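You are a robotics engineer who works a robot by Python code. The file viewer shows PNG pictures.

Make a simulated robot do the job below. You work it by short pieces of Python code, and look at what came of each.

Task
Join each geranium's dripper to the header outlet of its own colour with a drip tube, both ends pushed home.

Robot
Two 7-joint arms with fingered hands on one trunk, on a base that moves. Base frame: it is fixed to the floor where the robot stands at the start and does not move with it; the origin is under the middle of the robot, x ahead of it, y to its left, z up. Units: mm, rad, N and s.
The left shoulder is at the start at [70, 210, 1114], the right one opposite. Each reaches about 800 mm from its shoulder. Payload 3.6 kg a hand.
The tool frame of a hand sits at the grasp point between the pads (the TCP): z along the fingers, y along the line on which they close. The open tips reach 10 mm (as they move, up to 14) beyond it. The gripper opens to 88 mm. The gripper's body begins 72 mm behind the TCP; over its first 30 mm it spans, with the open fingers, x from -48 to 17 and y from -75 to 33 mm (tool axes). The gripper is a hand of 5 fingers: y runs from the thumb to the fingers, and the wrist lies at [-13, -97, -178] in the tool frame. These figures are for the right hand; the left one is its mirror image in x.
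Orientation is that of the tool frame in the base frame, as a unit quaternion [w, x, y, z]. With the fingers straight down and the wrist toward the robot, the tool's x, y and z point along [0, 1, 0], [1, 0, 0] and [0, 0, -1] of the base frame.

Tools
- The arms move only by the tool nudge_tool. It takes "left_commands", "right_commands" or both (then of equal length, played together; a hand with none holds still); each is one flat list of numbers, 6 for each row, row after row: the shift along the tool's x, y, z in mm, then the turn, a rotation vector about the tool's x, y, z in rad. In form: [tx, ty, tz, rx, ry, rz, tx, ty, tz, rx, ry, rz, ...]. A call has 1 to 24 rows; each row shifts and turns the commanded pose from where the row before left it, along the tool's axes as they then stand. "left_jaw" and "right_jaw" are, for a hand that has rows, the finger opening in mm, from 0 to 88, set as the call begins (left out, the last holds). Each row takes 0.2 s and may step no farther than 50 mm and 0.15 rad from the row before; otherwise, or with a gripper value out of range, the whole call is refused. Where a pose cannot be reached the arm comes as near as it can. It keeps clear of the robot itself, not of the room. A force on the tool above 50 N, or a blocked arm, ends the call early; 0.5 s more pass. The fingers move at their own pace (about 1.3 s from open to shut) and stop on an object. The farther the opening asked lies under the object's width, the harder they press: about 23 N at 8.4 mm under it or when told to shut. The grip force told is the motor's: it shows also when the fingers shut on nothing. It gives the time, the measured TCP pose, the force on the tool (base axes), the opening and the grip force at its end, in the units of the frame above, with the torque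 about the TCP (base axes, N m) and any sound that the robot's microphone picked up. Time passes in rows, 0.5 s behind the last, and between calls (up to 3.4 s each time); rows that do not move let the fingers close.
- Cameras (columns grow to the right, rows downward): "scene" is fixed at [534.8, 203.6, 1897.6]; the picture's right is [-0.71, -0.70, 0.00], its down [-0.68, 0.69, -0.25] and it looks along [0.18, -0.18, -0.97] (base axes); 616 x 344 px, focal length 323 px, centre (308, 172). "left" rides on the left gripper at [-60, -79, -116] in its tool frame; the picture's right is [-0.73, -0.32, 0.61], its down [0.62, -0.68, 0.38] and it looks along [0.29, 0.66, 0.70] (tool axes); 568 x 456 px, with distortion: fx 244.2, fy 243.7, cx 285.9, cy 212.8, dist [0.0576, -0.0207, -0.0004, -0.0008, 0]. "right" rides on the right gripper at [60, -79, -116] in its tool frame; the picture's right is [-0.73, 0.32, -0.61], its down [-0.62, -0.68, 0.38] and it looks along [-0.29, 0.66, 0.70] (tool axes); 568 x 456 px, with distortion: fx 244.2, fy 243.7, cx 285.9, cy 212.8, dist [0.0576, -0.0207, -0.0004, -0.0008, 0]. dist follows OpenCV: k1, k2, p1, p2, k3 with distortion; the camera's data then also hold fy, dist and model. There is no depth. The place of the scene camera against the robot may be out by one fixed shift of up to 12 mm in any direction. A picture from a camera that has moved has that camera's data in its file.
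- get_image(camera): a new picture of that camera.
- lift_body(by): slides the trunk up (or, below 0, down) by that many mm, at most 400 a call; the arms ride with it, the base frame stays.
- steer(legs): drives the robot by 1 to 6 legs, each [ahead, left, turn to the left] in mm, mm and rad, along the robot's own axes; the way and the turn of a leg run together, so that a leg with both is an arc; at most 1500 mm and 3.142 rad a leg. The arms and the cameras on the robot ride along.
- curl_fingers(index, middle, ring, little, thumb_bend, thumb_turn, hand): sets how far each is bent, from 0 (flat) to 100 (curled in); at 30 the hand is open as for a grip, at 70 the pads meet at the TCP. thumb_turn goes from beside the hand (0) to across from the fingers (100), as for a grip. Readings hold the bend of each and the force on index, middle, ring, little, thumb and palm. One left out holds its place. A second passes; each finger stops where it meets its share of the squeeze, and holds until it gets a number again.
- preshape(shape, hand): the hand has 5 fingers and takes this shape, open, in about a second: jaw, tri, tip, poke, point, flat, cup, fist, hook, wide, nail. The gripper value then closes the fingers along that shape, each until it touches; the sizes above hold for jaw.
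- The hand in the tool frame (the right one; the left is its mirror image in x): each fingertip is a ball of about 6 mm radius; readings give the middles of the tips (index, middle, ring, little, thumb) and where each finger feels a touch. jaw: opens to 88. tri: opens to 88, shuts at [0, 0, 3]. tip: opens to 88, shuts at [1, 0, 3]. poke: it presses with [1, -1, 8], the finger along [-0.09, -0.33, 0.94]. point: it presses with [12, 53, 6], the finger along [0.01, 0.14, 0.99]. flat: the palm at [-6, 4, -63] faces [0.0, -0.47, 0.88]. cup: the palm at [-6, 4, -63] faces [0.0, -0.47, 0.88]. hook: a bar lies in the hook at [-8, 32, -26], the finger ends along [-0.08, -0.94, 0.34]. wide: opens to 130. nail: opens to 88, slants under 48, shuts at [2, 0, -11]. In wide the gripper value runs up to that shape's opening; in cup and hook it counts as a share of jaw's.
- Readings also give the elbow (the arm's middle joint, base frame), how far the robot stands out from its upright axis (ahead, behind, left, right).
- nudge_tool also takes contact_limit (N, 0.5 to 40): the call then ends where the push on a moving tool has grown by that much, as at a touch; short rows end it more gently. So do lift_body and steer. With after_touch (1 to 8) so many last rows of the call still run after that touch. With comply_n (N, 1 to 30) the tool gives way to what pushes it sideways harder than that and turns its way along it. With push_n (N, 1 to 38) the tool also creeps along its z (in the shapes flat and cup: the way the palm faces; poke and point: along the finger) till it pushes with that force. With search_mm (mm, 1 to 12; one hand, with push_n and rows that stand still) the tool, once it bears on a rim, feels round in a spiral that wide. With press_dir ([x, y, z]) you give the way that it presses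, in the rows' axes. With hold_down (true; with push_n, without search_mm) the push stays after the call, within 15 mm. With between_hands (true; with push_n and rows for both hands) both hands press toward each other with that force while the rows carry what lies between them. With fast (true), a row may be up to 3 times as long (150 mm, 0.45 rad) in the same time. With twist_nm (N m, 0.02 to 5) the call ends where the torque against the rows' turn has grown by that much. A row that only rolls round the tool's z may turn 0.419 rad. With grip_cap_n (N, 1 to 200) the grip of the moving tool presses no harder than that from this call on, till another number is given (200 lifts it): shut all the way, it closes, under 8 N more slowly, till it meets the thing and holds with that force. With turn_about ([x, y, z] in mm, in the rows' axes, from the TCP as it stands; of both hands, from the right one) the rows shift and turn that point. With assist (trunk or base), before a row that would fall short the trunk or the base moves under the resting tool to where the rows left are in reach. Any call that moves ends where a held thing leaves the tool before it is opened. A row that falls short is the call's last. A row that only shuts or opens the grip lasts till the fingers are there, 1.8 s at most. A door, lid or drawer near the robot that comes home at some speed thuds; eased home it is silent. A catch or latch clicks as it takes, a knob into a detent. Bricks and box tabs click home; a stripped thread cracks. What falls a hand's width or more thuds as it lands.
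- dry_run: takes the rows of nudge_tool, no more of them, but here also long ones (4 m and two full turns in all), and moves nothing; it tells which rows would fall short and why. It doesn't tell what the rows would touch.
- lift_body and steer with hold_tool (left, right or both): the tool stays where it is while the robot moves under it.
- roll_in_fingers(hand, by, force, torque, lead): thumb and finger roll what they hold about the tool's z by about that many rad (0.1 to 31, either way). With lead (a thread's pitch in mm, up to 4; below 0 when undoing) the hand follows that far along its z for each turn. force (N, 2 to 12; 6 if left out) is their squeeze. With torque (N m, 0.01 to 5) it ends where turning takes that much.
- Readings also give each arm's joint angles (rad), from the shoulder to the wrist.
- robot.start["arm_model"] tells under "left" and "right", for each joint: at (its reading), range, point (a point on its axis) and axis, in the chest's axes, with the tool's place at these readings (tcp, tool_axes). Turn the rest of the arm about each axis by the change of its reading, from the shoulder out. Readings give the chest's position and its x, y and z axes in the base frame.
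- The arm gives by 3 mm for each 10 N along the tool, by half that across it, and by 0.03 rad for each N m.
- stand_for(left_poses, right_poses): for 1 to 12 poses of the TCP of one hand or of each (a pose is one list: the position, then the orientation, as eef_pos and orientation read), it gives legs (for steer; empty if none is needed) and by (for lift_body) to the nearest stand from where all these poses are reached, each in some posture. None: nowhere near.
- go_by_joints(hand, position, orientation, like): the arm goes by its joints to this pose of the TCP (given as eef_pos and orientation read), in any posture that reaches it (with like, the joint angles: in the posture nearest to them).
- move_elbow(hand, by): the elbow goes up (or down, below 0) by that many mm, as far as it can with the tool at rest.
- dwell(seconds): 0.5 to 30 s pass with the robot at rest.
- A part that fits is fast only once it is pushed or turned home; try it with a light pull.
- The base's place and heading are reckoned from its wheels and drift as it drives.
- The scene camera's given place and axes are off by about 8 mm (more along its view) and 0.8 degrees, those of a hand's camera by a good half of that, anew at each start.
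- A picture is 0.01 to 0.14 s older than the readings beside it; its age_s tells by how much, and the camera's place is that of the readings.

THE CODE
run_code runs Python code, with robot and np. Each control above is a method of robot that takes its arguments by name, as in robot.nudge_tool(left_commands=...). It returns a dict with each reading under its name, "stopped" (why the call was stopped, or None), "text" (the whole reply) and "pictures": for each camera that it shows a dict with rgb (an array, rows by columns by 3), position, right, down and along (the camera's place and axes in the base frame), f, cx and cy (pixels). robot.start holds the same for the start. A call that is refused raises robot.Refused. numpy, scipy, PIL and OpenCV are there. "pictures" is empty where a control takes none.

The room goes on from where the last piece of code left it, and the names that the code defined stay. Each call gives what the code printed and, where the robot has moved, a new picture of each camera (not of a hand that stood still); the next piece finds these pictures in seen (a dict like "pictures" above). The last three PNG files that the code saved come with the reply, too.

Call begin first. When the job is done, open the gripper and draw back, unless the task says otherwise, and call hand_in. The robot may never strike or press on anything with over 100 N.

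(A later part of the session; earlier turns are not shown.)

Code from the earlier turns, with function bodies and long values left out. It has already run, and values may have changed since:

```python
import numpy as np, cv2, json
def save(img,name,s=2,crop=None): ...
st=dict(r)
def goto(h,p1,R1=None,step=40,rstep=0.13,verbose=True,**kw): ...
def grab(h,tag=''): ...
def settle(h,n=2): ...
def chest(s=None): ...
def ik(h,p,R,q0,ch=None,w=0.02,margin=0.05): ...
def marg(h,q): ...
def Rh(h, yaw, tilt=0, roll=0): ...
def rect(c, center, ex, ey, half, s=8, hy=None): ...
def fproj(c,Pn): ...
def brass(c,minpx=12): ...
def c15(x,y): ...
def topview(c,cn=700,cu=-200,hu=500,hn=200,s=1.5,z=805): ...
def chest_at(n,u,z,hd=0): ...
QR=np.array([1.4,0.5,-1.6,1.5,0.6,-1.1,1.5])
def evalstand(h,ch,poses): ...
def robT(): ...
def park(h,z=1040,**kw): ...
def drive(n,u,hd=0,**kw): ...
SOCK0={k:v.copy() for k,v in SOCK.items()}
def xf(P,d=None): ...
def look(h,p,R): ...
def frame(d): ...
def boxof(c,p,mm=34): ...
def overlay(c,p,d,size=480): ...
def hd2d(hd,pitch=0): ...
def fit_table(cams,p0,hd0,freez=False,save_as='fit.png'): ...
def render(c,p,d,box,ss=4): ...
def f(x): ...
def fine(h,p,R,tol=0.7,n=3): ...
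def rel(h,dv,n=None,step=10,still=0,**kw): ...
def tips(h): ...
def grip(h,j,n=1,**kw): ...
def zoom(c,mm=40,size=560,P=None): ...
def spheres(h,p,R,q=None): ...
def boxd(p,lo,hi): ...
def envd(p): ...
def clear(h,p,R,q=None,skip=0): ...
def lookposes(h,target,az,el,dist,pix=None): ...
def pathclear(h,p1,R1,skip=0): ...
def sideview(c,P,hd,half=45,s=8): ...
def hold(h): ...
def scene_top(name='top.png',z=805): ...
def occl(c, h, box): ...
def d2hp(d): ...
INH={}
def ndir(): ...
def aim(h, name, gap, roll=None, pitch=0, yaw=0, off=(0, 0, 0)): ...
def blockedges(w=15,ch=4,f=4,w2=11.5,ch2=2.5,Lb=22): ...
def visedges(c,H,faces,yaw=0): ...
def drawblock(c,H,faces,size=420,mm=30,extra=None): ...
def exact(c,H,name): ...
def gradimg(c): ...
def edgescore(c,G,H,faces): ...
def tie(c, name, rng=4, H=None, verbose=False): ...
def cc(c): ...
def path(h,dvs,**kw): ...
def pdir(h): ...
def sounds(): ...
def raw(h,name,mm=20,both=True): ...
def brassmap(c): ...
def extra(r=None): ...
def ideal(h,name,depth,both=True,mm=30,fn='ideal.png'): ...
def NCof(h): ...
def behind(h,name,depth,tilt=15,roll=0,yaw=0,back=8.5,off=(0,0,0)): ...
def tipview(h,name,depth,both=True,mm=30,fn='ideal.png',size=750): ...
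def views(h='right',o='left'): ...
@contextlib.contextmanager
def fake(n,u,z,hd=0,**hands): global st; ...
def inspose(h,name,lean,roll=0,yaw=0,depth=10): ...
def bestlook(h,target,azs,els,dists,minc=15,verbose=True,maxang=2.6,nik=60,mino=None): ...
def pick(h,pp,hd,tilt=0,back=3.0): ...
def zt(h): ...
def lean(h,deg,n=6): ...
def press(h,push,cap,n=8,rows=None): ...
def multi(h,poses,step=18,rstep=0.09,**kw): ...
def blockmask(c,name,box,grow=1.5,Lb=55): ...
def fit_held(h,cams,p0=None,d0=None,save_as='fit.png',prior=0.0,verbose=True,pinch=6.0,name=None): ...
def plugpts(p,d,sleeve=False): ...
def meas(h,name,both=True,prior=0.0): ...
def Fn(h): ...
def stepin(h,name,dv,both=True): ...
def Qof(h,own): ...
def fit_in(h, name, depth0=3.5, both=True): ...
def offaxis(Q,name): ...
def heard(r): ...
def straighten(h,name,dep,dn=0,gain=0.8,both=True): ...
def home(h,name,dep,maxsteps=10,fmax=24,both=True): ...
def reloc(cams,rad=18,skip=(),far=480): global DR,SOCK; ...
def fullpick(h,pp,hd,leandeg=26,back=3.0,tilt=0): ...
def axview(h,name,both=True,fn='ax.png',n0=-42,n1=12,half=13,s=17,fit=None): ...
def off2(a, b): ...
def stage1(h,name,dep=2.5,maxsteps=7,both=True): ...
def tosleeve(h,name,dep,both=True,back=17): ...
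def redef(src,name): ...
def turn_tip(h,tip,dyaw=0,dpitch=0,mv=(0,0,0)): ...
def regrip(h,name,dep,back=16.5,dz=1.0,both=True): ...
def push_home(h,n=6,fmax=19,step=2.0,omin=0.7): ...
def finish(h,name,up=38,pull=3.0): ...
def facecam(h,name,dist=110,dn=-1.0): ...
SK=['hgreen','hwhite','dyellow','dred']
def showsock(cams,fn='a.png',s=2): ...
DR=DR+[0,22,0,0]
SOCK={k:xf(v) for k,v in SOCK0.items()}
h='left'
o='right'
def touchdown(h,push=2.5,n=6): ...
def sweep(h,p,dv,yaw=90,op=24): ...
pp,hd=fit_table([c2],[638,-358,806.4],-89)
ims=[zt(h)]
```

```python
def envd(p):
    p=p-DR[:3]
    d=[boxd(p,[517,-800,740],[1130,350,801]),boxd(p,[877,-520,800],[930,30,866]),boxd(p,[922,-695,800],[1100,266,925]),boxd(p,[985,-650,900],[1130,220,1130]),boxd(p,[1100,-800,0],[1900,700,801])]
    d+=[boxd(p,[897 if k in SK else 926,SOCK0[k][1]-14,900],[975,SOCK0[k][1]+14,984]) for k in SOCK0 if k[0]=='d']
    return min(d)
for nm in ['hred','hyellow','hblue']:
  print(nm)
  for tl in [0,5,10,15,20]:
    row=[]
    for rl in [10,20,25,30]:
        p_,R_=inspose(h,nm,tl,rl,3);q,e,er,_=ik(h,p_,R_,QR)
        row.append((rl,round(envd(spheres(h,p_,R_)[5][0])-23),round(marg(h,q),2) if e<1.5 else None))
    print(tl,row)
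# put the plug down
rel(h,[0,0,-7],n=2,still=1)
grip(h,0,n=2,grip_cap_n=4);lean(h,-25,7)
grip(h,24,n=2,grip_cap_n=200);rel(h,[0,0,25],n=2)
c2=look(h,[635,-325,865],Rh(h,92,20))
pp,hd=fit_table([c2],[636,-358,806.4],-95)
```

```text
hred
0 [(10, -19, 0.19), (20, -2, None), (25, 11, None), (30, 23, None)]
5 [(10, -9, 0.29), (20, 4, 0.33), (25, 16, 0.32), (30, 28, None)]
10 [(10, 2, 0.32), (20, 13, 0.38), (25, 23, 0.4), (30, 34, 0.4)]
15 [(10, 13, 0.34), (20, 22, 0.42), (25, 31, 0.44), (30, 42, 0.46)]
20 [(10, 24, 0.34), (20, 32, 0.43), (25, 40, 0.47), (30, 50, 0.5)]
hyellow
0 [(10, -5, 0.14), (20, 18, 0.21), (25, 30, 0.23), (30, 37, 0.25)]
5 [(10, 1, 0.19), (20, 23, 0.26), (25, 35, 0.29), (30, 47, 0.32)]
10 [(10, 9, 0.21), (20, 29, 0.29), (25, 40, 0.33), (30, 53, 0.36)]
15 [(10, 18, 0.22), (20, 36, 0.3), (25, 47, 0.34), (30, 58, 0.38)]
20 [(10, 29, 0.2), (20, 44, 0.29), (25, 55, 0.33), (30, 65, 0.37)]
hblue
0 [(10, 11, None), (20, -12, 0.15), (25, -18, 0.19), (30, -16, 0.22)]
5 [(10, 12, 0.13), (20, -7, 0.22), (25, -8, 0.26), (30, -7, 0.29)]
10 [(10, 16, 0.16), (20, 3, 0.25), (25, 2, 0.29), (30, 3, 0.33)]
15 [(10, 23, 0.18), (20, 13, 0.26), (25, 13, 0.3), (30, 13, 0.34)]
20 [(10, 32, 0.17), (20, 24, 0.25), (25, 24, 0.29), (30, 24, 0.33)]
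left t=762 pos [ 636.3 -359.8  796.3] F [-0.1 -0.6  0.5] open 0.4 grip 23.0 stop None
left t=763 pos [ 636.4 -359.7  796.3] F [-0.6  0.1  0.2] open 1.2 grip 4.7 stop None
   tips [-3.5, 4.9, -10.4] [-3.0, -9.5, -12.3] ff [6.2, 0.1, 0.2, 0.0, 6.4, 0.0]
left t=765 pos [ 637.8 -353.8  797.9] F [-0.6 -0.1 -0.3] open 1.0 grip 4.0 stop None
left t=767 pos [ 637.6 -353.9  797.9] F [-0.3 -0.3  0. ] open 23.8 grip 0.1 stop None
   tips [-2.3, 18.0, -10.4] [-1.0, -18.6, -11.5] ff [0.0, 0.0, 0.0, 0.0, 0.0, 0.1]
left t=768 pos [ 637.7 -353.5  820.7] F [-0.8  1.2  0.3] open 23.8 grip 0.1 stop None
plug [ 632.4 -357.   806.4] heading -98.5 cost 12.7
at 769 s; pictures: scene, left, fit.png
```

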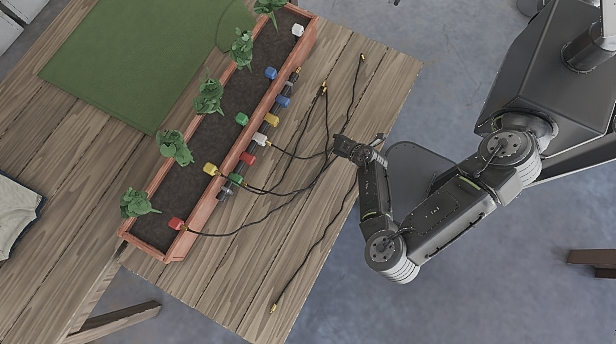

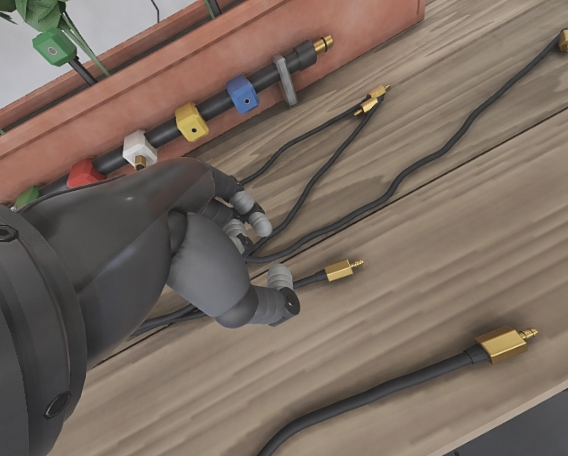

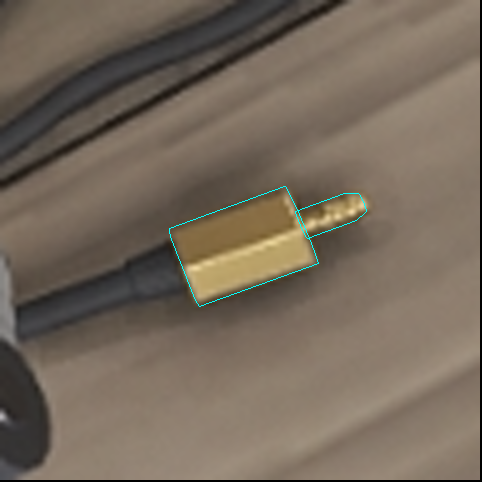

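```python
def ballpick(h,pp,hd,leandeg=16,back=3.0):
    grip(h,24,grip_cap_n=200)
    ims=pick(h,pp,hd,0,back)
    if not 5<st[h+'_opening']<12.5: save(np.hstack(ims),'a.png',1);print('no plug');return False
    press(h,6,5,6);press(h,5,12,5);press(h,2,5,4)
    rel(h,[0,0,3],n=1,still=1);hold(h);ims.append(zt(h))
    ok=6.5<st[h+'_opening']<9.3
    if ok:
        if leandeg:
            grip(h,0,n=2,grip_cap_n=4);lean(h,leandeg,6);settle(h,2);hold(h)
        ok=st[h+'_opening']>6.5
        if ok: grip(h,0,n=3,grip_cap_n=10);grip(h,0,n=4,grip_cap_n=200);hold(h);rel(h,[0,0,8],n=2,still=1)
        ims.append(zt(h))
    save(np.hstack(ims),'a.png',1)
    INH.pop(h,None);fit_held(h,[grab(h)],p0=pp+[0,0,8],d0=hd2d(hd))
    return ok and st[h+'_finger_force']>18 and st[h+'_opening']>3
print(ballpick(h,pp,hd,16))
```

```text
left t=770 pos [ 634.8 -326.3  865.6] F [-0.   0.3 -0.4] open 23.8 grip 0.1 stop None
   tips [-2.3, 18.0, -10.4] [-1.0, -18.6, -11.5] ff [0.0, 0.0, 0.0, 0.1, 0.0, 0.0]
left t=774 pos [ 633.5 -351.1  795. ] F [-1.   0.3  1. ] open 24.0 grip 0.0 stop None
[[ 650.9 -356.1  805.4]
 [ 614.9 -349.3  806.4]] [ 632.4 -357.   806.4]
   tips [-2.3, 18.0, -10.4] [-1.0, -18.6, -11.5] ff [0.6, 0.0, 0.0, 0.1, 1.0, 0.0] ['left_touch: [[-4.5, 15.0, -3.2], -, -, -, [0.5, -15.7, -5.2]]']
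left t=777 pos [ 632.9 -351.3  795.6] F [-1.3  2.4  4.7] open 8.8 grip 5.0 stop None
   tips [-2.9, 7.6, -11.3] [-2.2, -12.9, -11.8] ff [5.8, 0.0, 0.1, 0.0, 6.5, 0.1] ['left_touch: [[-2.8, 6.2, -9.7], -, -, -, [-0.1, -9.2, -9.1]]']
left t=778 pos [ 632.9 -351.3  795.4] F [0.6 0.3 5.8] open 9.0 grip 4.6 stop None
   tips [-2.9, 7.6, -11.3] [-2.2, -12.9, -11.8] ff [6.9, 0.1, 0.0, 0.0, 7.5, 0.0] ['left_touch: [[-4.2, 6.7, -8.4], -, -, -, [-0.9, -8.7, -7.7]]']
left t=780 pos [ 633.  -351.4  795.2] F [0.9 0.7 5.5] open 8.0 grip 12.0 stop None
   tips [-3.2, 6.8, -12.2] [-2.5, -12.7, -12.0] ff [13.8, 0.0, 0.1, 0.0, 13.0, 0.0] ['left_touch: [[-4.2, 6.6, -10.2], -, -, -, [-2.5, -8.2, -9.8]]']
left t=781 pos [ 633.1 -351.2  796. ] F [-0.4 -0.8  2.7] open 7.5 grip 5.4 stop None
   tips [-2.5, 8.1, -11.1] [-2.5, -12.7, -12.0] ff [6.8, 0.1, 0.0, 0.0, 6.6, 0.0] ['left_touch: [[-3.4, 4.6, -9.2], -, -, -, [-1.9, -8.6, -9.4]]']
left t=781 pos [ 632.4 -351.   797.1] F [-0.7  0.3  0.7] open 7.1 grip 4.7 stop None
   tips [-2.9, 8.1, -10.1] [-3.2, -13.3, -10.3] ff [4.0, 0.0, 0.0, 0.0, 4.0, 0.0] ['left_touch: [[-3.2, 4.4, -11.0], -, -, -, [-2.9, -7.9, -9.8]]']
left t=782 pos [ 632.5 -351.   797.3] F [ 0.8 -0.4  0.8] open 7.4 grip 4.3 stop None
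   tips [-2.9, 8.1, -10.1] [-3.2, -13.3, -10.3] ff [3.9, 0.1, 0.1, 0.0, 3.8, 0.0]
left t=784 pos [ 633.9 -353.6  796.9] F [-0.9 -0.3 -0.5] open 7.4 grip 3.3 stop None
   tips [-2.9, 8.1, -10.1] [-3.2, -13.3, -10.3] ff [3.8, 0.0, 0.1, 0.0, 3.8, 0.0] ['left_touch: [[-2.8, 3.9, -11.4], -, -, -, [-3.2, -7.9, -11.3]]']
left t=785 pos [ 634.  -355.1  796.2] F [0.3 0.2 0.1] open 7.0 grip 10.2 stop None
   tips [-2.8, 6.7, -11.1] [-2.1, -11.9, -12.0] ff [8.2, 0.0, 0.1, 0.1, 8.3, 0.0]
left t=786 pos [ 633.9 -355.1  796.2] F [0.  0.  0.4] open 6.0 grip 23.1 stop None
   tips [-2.8, 6.7, -11.1] [-3.3, -11.0, -11.3] ff [20.4, 0.1, 0.0, 0.0, 20.6, 0.0]
   tips [-2.8, 6.7, -11.1] [-3.3, -11.0, -11.3] ff [20.4, 0.1, 0.0, 0.0, 20.6, 0.0] ['left_touch: [[-2.8, 4.6, -10.4], -, -, -, [-2.3, -7.3, -12.0]]']
left t=787 pos [ 632.2 -353.9  805.1] F [-0.1 -0.2  0.1] open 5.9 grip 23.1 stop None
held t=787 [ 631.  -355.4  816.2] heading -90.6 pitch 4.4 | lean 11.4 side 7.8 pinch at -2.1 off [-0.2 -0.  -0.3] cost 24
True
at 787 s; pictures: scene, left, a.png, fit.png
```

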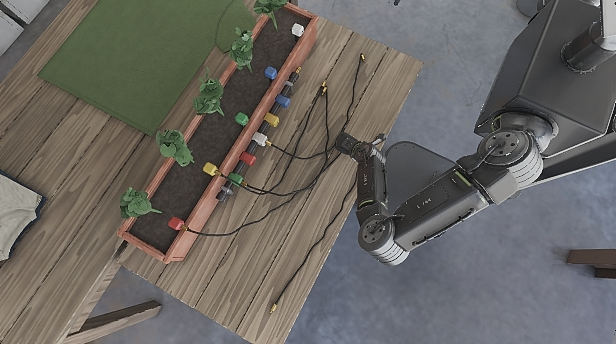

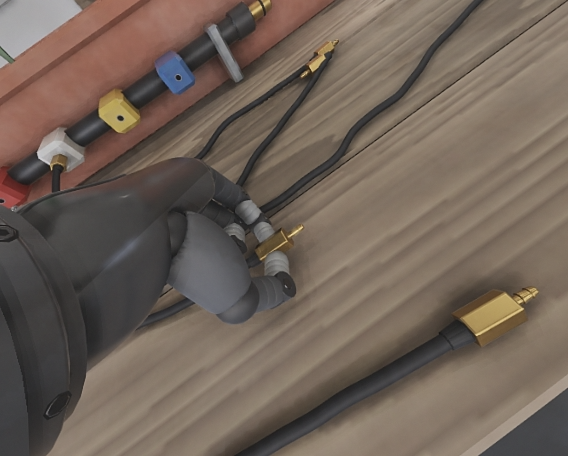

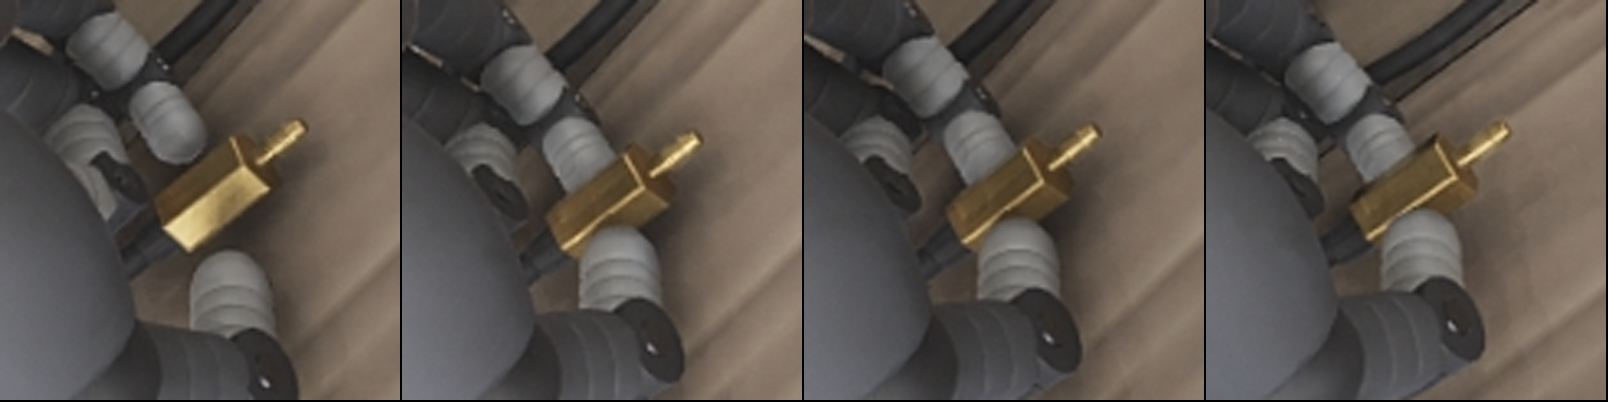

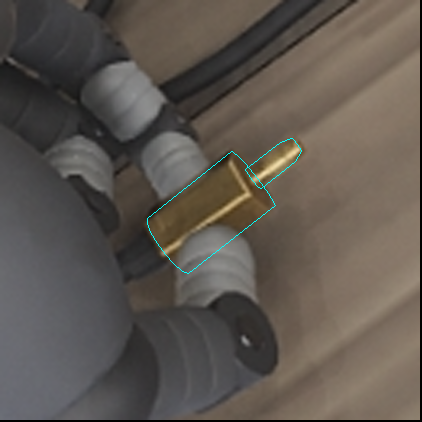

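```python
name='hred'
with fake(*robT()[:2],chest()[0][2],left=inspose(h,name,11,25,3)):
    BRK=bestlook('right',SOCK[name]-[12,0,0],[-98,-104,-110,-116],[12,18,25,32],[220,250,280],minc=25,mino=30)
WP=[([636,-340,860],Rh(h,90,16,0)),([680,-260,900],Rh(h,70,16,5)),([740,-185,900],Rh(h,40,16,15)),([790,-140,880],Rh(h,15,16,22))]
multi(h,WP,step=14);hold(h)
fit_held(h,[grab(h)])
```

```text
cands 93 50
   0.18 [ 799.8 -285.2  860. ] [0.9, -0.21, -1.38, 0.65, 0.93, -0.41, 1.5] [ 29. 108.] (-116, 32, 280, (142, 190))
   0.16 [ 752.6 -250.6  886.1] [0.89, -0.19, -1.36, 0.79, 1.28, -0.61, 2.13] [39. 94.] (-110, 32, 280, (142, 190))
left t=793 pos [ 789.1 -140.2  878. ] F [-0.2  0.2 -1.1] open 6.1 grip 22.6 stop None
   tips [-2.8, 6.7, -11.1] [-3.3, -11.0, -11.3] ff [21.0, 0.0, 0.1, 0.0, 20.8, 0.1] ['left_touch: [[-2.3, 5.4, -11.5], -, -, -, [-3.1, -7.6, -12.2]]']
held t=793 [ 792.2 -136.2  889.2] heading -8.3 pitch 6.4 | lean 7.4 side 3.5 pinch at -1.4 off [-0.  -0.4 -0.3] cost 36
at 793 s; pictures: scene, left, fit.png
```

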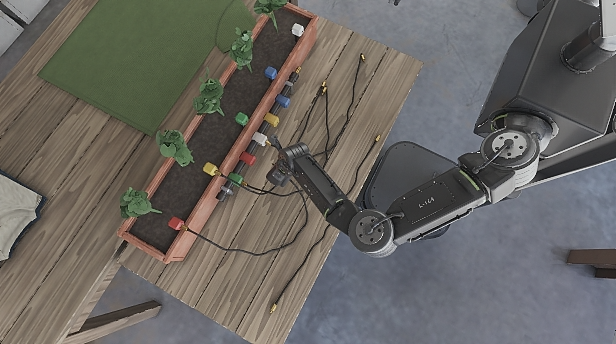

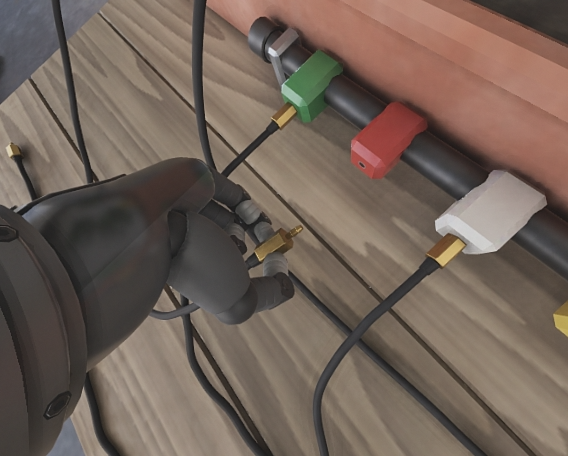

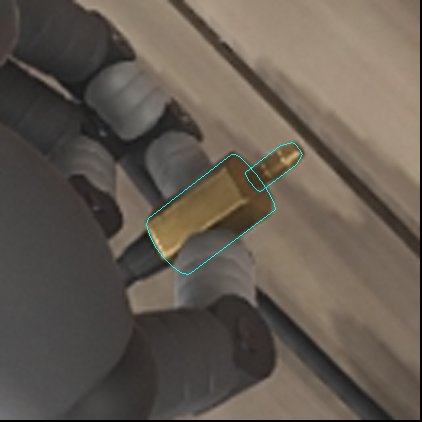

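```python
pa,Ra=aim(h,name,14,roll=25,pitch=2)
print(pa,[round(envd(a)-r) for a,r in spheres(h,pa,Ra)])
multi(h,[(pa+[-15,0,10],Ra),(pa,Ra)],step=10);hold(h)
BRK=bestlook('right',SOCK[name]-[12,0,0],[-98,-104,-110,-116],[8,14,20],[250,280,310,340],minc=22,mino=30)
print(pathclear('right',*BRK))
```

```text
[ 842.2 -129.9  837.5] [16, 19, 28, 52, 92, 27, 71]
left t=795 pos [ 843.7 -129.9  838. ] F [-0.   0.6  0.4] open 5.5 grip 23.2 stop None
   tips [-2.8, 6.7, -11.1] [-2.8, -11.4, -11.7] ff [20.6, 0.0, 0.0, 0.0, 20.6, 0.0] ['left_touch: [[-3.3, 3.8, -10.7], -, -, -, [-3.0, -7.8, -11.0]]']
   cands 484 53
   0.23 [ 851.6 -345.1  909.5] [0.89, 0.04, -1.34, 0.89, 0.47, 0.04, 0.71] [ 31. 154.] (-116, 20, 340, (142, 190))
   0.23 [ 855.4 -338.6  929.9] [0.9, 0.04, -1.32, 0.92, 0.2, 0.06, 0.74] [ 34. 139.] (-116, 20, 340, (142, 190))
[ 31.  153.7  -0. ]
at 795 s; pictures: scene, left
```

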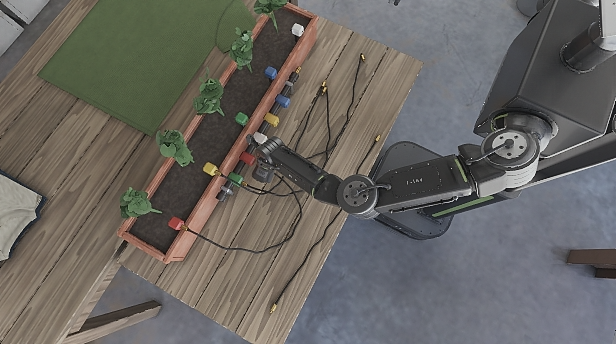

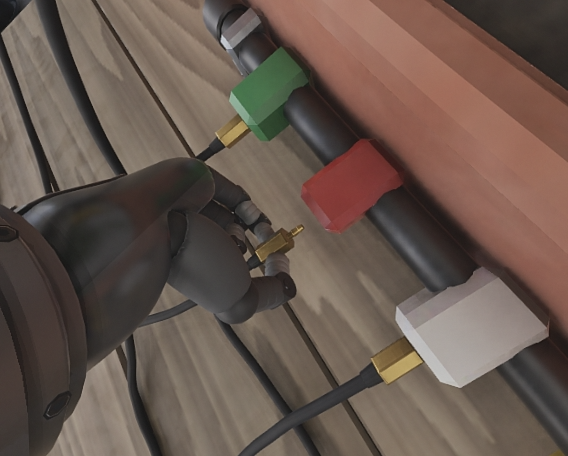

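```python
BRK=bestlook('right',SOCK[name]-[12,0,0],[-100,-104,-108,-112],[16,20,24,27],[240,260,280,295],minc=20,mino=30)
print(pathclear('right',*BRK))
```

```text
cands 296 53
   0.21 [ 744.4 -258.9  894.6] [0.84, -0.1, -1.32, 0.92, 1.39, -0.58, 2.22] [43. 91.] (-108, 27, 295, (142, 190))
   0.20 [ 754.8 -268.4  892.7] [0.88, -0.12, -1.32, 0.81, 1.6, -0.63, 1.96] [41. 96.] (-104, 27, 295, (142, 190))
[43.1 91.  -0. ]
at 795 s; pictures: none, as the robot has not moved
```

```python
goto(o,BRK[0]+[-20,-150,60],BRK[1]);goto(o,*BRK,step=25);settle(o)
print(np.round(st[o+'_joint angles'],2))
p,d=fit_held(h,[tie(grab(h),name,verbose=True),tie(grab(o),name,verbose=True)])
axview(h,name,n0=-50,n1=10,s=15)
```

```text
right t=800 pos [ 723.2 -409.6  955.1] F [-0.1 -0.1 -0.4] open 26.9 grip 0.1 stop None
   err [-1.2 -0.6  0.5] rot 0.003
right t=802 pos [ 744.8 -258.4  893.7] F [ 0.3  0.1 -0.3] open 26.9 grip 0.0 stop None
   err [ 0.4  0.5 -0.9] rot 0.003
[ 1.  -0.1 -1.6  0.9  1.7 -0.4  2.2]
tie left [-0.6  2.5] mm [1.2 1.  0.2]
tie right [ 1.9 -0.5] mm [0.7 0.5 1.5]
held t=803 [ 849.  -124.5  849. ] heading -0.5 pitch 5.6 | lean 4.6 side 1.5 pinch at -1.7 off [ 0.  -0.4 -0.1] cost 225
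at 803 s; pictures: scene, right, fit.png, ax.png
```

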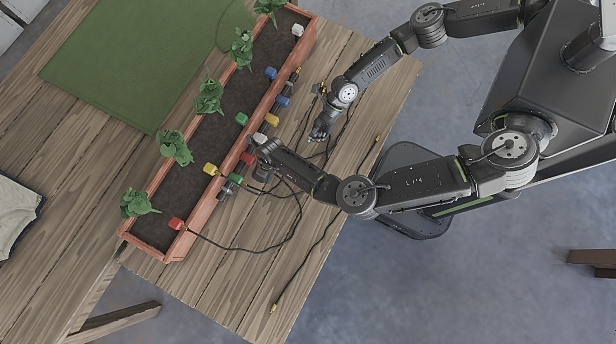

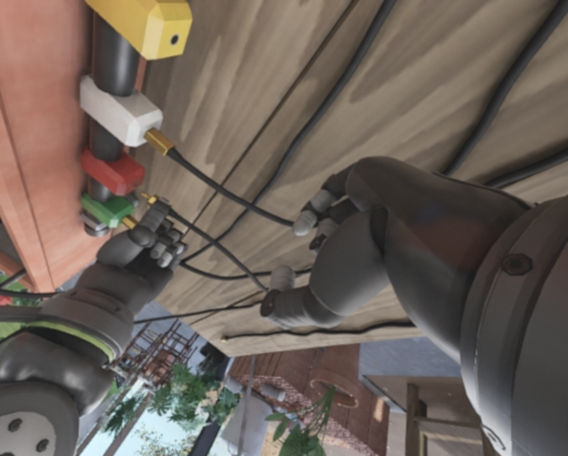

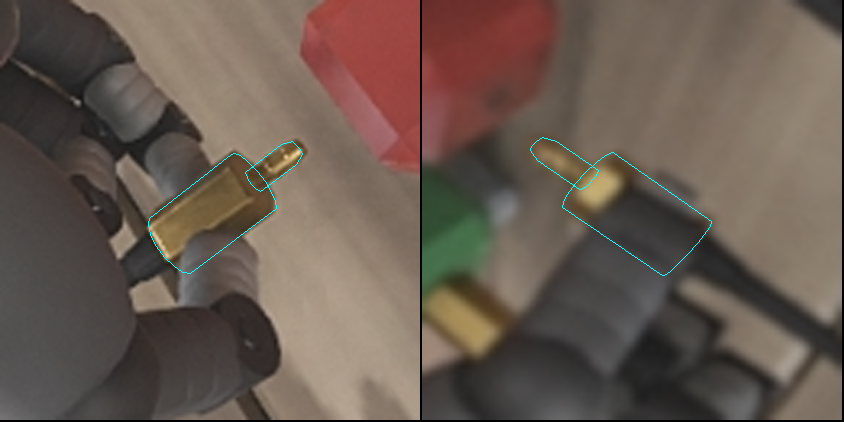

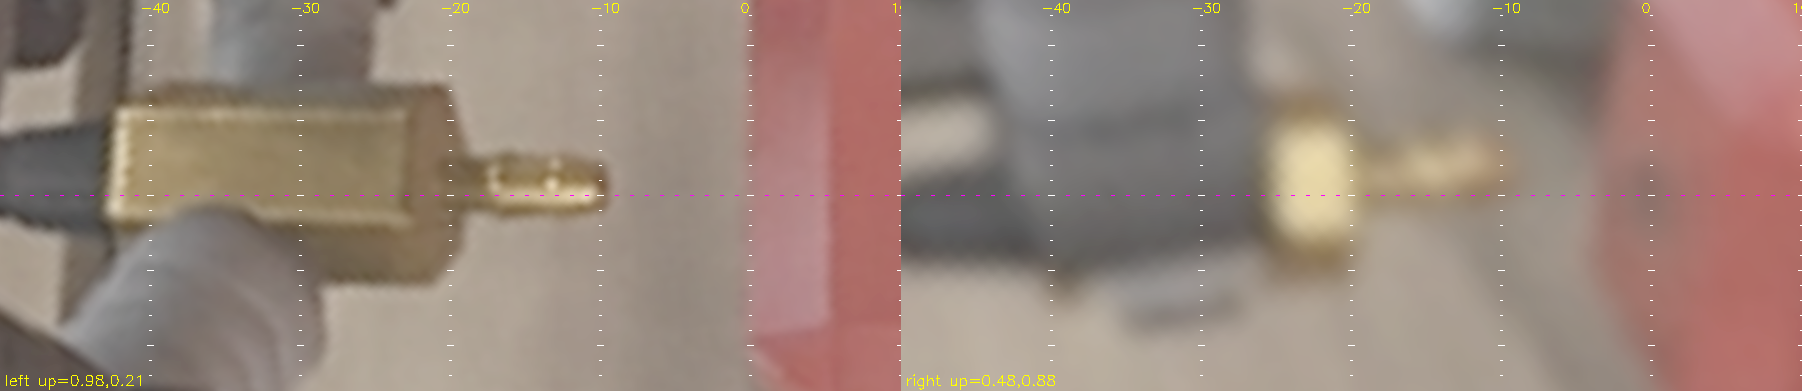

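```python
of=off2(0.7,2.4);print(of)
path(h,[[2,-of[0]/3,-of[1]/3]]*3+[[0,0,0]]*3)
axview(h,name)
```

```text
[0.1 2.7]
left t=805 pos [ 849.4 -130.2  835.1] F [-0.3 -0.9 -0.6] open 5.1 grip 23.1 stop None
at 805 s; pictures: scene, left, ax.png
```

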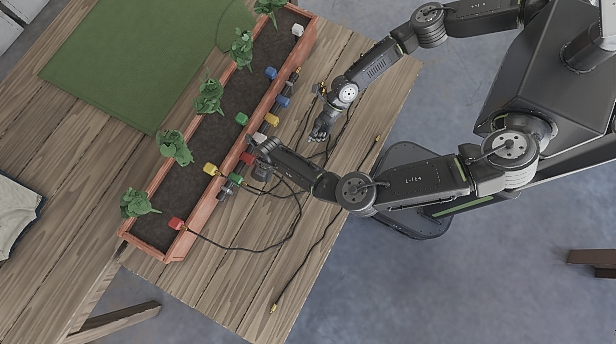

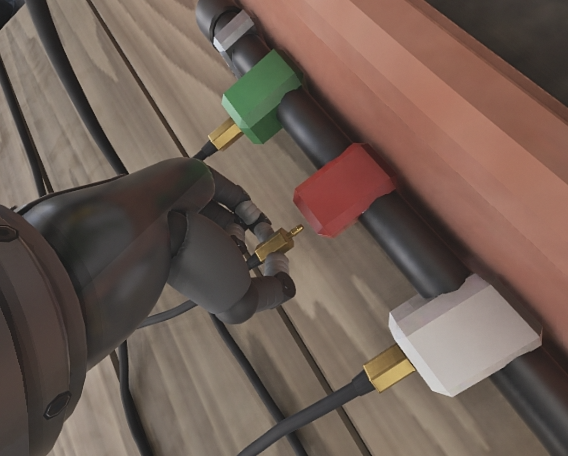

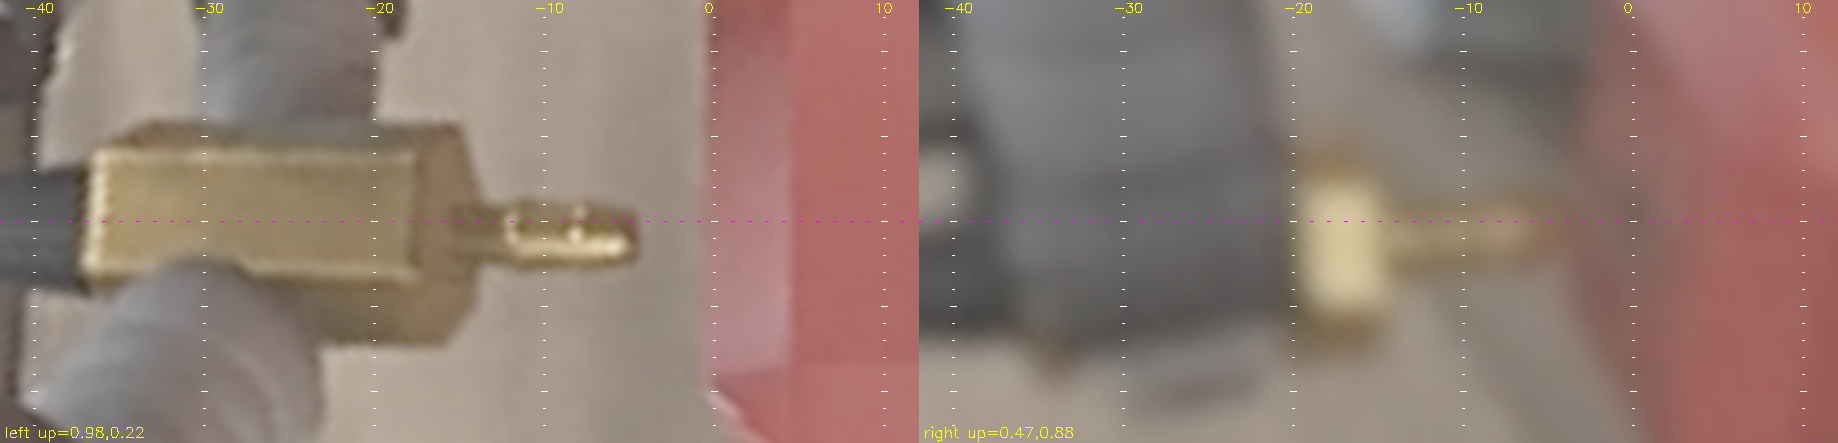

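```python
of=off2(-1.0,0.0);print(of)
r=path(h,[[0.7,-of[0]/2,-of[1]/2]]*2+[[1,0,0]]*7+[[0,0,0]]*2,contact_limit=5);print(r['stopped'],Fn(h))
axview(h,name)
```

```text
[-1.2  0.6]
left t=808 pos [ 858.3 -128.1  835.5] F [-3.2 -0.3 -0.4] open 5.1 grip 23.2 stop None
None [-3.  -0.6 -0.3]
at 808 s; pictures: scene, left, ax.png
```

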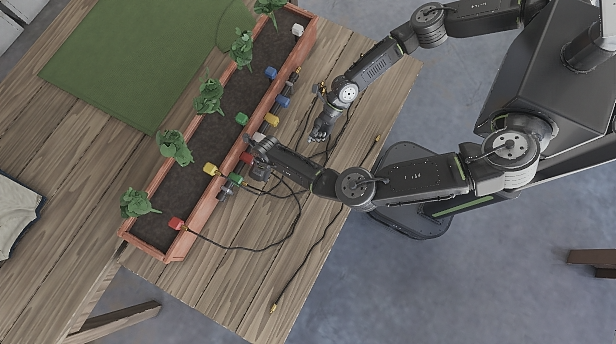

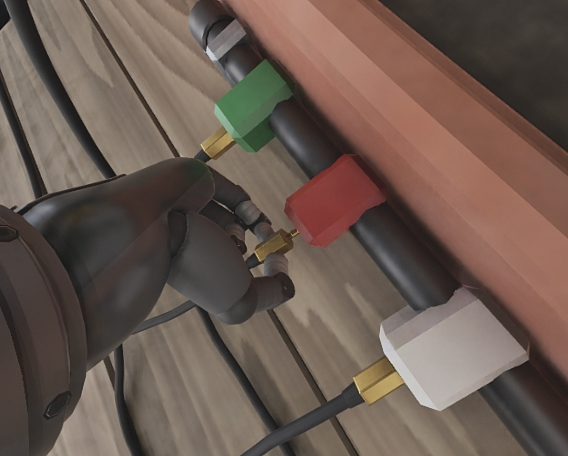

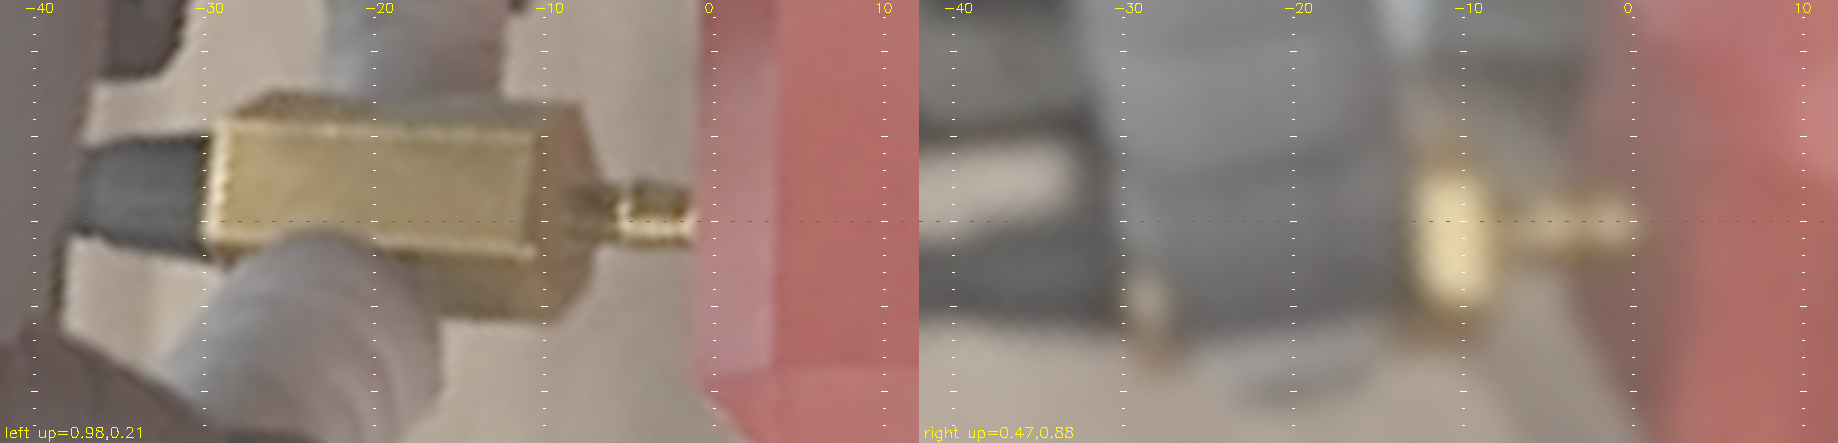

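```python
p,d,Q,dep=fit_in(h,name,2.5,True);print(offaxis(p-4*d,name))
of=off2(0.8,-1.4);print(of)
st.pop(h+'_mean force',None)
r=path(h,[[0.5,-of[0]/3,-of[1]/3]]*3+[[0,0,0]]*2);print(Fn(h))
p,d,Q,dep=fit_in(h,name,dep,True);print(offaxis(p-4*d,name))
axview(h,name)
```

```text
in hole: depth 1.1 heading -2.3 pitch 5.2 pinch at -1.8 off [ 0.2  0.1 -2.5] cost 124
[-0.   1.1 -2.2]
[ 1.3 -2.3]
left t=809 pos [ 858.6 -129.3  837.4] F [-4.2  1.2 -0.6] open 5.0 grip 23.3 stop None
[-4.5  1.2 -1.8]
in hole: depth 2.3 heading 1.6 pitch -1.6 pinch at -1.6 off [-0.1  0.1 -2.8] cost 134
[ 0.  -0.6  0.6]
at 809 s; pictures: scene, fit.png, ax.png
```

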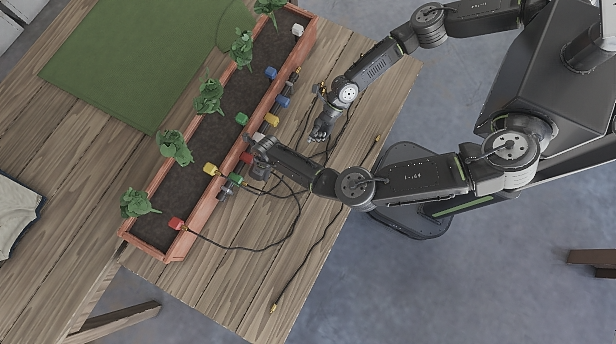

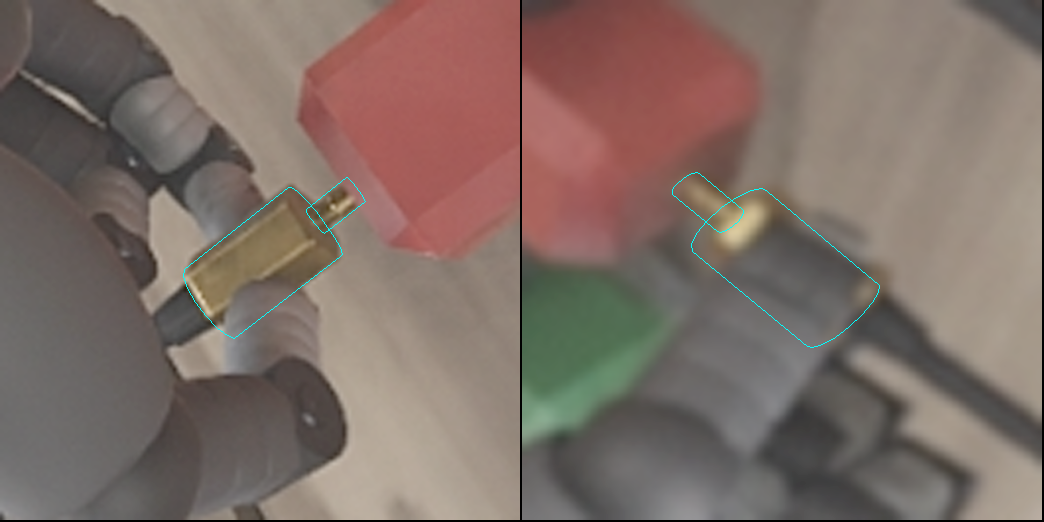

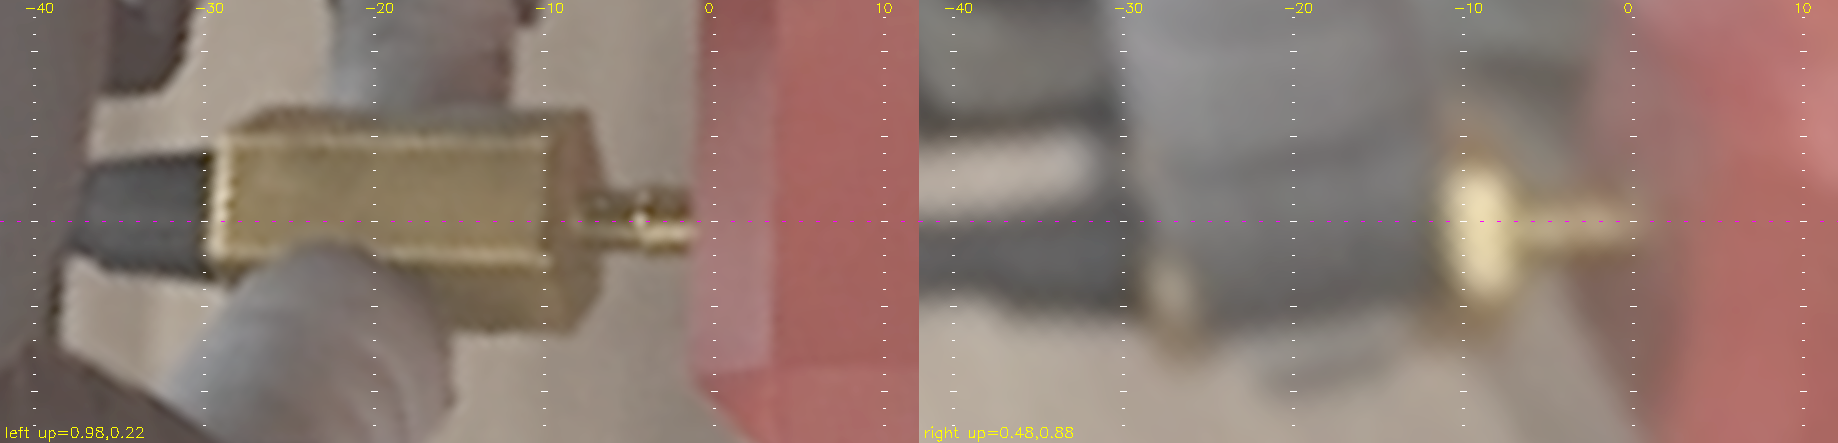

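```python
push_home(h,4,fmax=11.5,omin=3)
p,d,Q,dep=fit_in(h,name,4,True);print(offaxis(p-4*d,name))
axview(h,name)
```

```text
left t=810 pos [ 859.2 -129.4  836.8] F [-6.5  1.7 -1.8] open 5.1 grip 22.6 stop None
   F [-6.   1.5 -2. ] []
left t=810 pos [ 861.6 -128.7  836. ] F [-9.9  1.3 -1.2] open 5.1 grip 23.1 stop None
   F [-8.9  0.8 -1.5] []
left t=811 pos [ 862.3 -128.8  836.5] F [-11.2   0.4  -1. ] open 5.0 grip 23.0 stop None
   F [-11.8   1.   -0.2] []
in hole: depth 3.8 heading -2.0 pitch 4.7 pinch at 1.0 off [ 0.  -0.8 -0.8] cost 135
[-0.   0.9 -1.8]
at 811 s; pictures: scene, left, fit.png, ax.png
```

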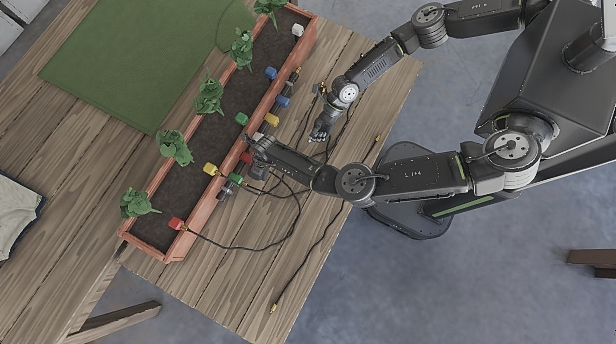

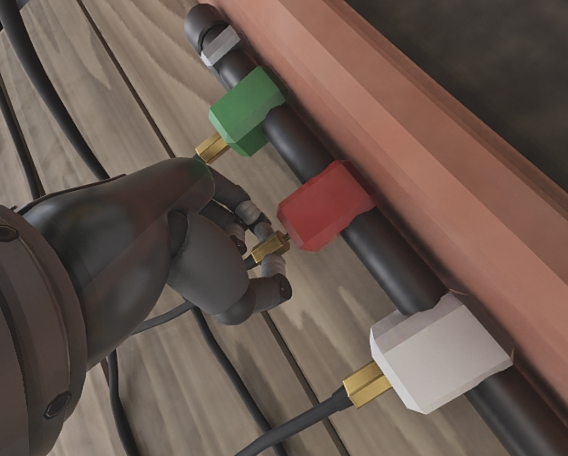

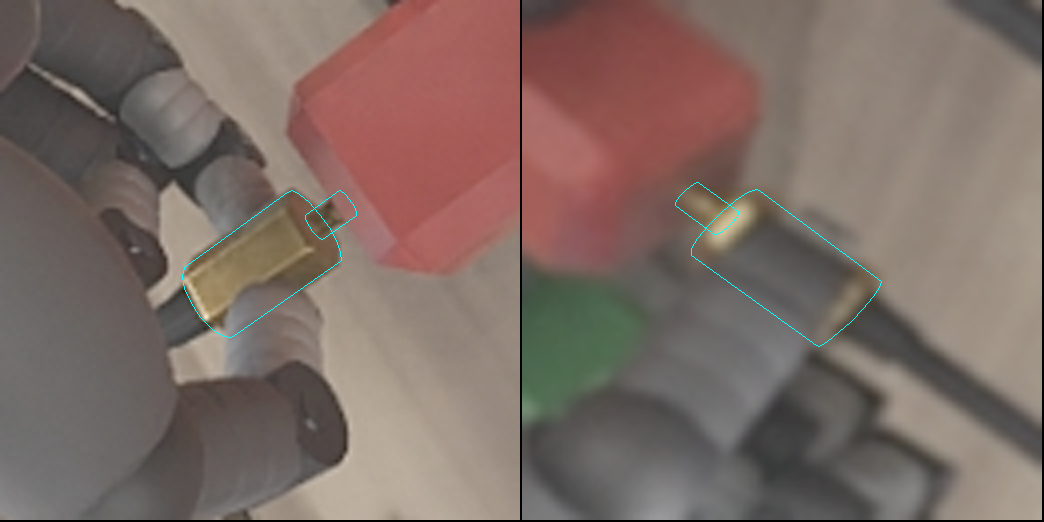

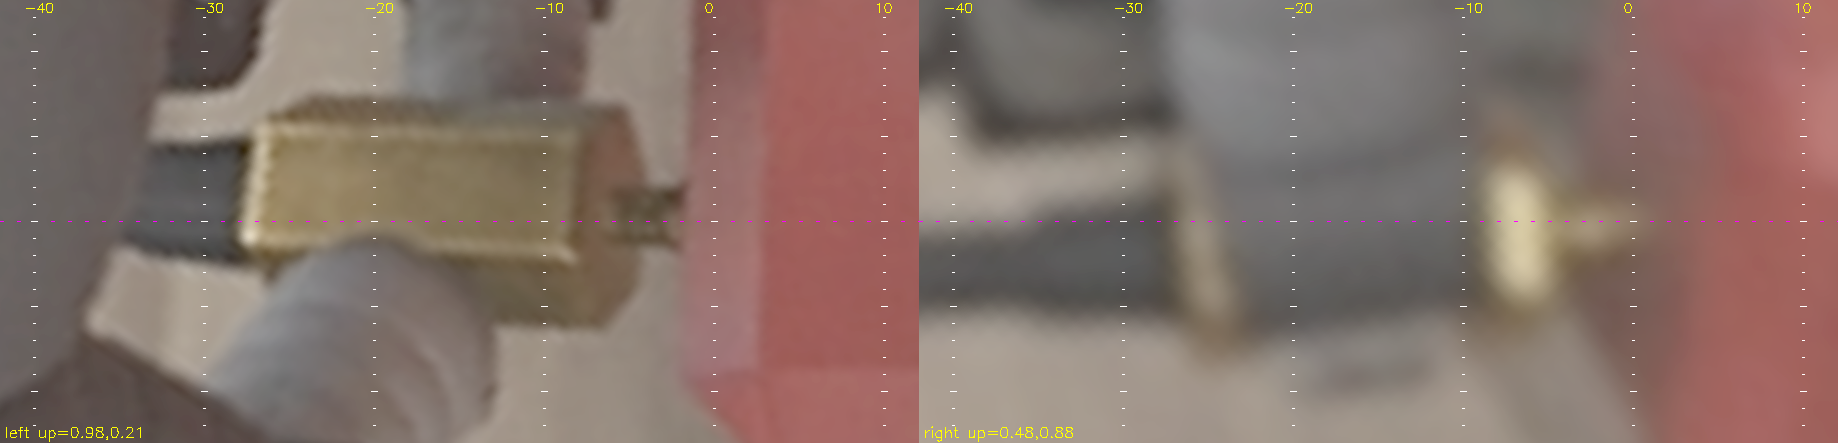

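```python
st.pop(h+'_mean force',None)
r=path(h,[[0.4,-0.35,0.7]]*2+[[0,0,0]]*3);print(Fn(h),heard(r))
p,d,Q,dep=fit_in(h,name,4.5,True)
def unload(h):
    for i in range(4):
        if Fn(h)[0]>-3.5: break
        F=Fn(h);st.pop(h+'_mean force',None);path(h,[np.array([max(F[0]*0.42,-7),F[1]*0.3,F[2]*0.3])/2]*2+[[0,0,0]]*2)
unload(h)
grip(h,17,n=1,grip_cap_n=200)
p,d,Q,dep=fit_in(h,name,dep,True)
rel(h,p-17*d-Q,step=6,still=2)
p,d,Q,dep=fit_in(h,name,dep,True)
axview(h,name,n0=-48,n1=6)
```

```text
left t=812 pos [ 862.3 -129.5  837.2] F [-11.5   1.4  -2.3] open 5.0 grip 23.1 stop None
[-11.6   2.3  -1.9] []
in hole: depth 4.5 heading -2.4 pitch 2.8 pinch at 1.2 off [ 0.  -0.9 -0.9] cost 139
left t=813 pos [ 861.5 -130.1  837.3] F [-3.4  0.8  0.1] open 5.3 grip 23.1 stop None
left t=814 pos [ 861.  -130.1  837.5] F [-1.6 -1.6 -1.9] open 5.3 grip 22.9 stop None
left t=816 pos [ 859.  -129.3  837. ] F [0.1 0.2 1. ] open 18.4 grip 0.1 stop None
   tips [-2.8, 15.0, -10.9] [-2.2, -14.5, -11.6] ff [0.0, 0.0, 0.0, 0.0, 0.0, 0.0]
in hole: depth 4.7 heading 1.4 pitch 1.8 pinch at -2.1 off [ 0.1 -0.2 -1.6] cost 95
left t=817 pos [ 845.5 -130.3  839.1] F [-0.2 -0.6  0.6] open 18.5 grip 0.0 stop None
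in hole: depth 4.4 heading 0.7 pitch 2.2 pinch at -16.5 off [-0.1 -1.8  3.5] cost 126
at 817 s; pictures: scene, left, fit.png, ax.png
```

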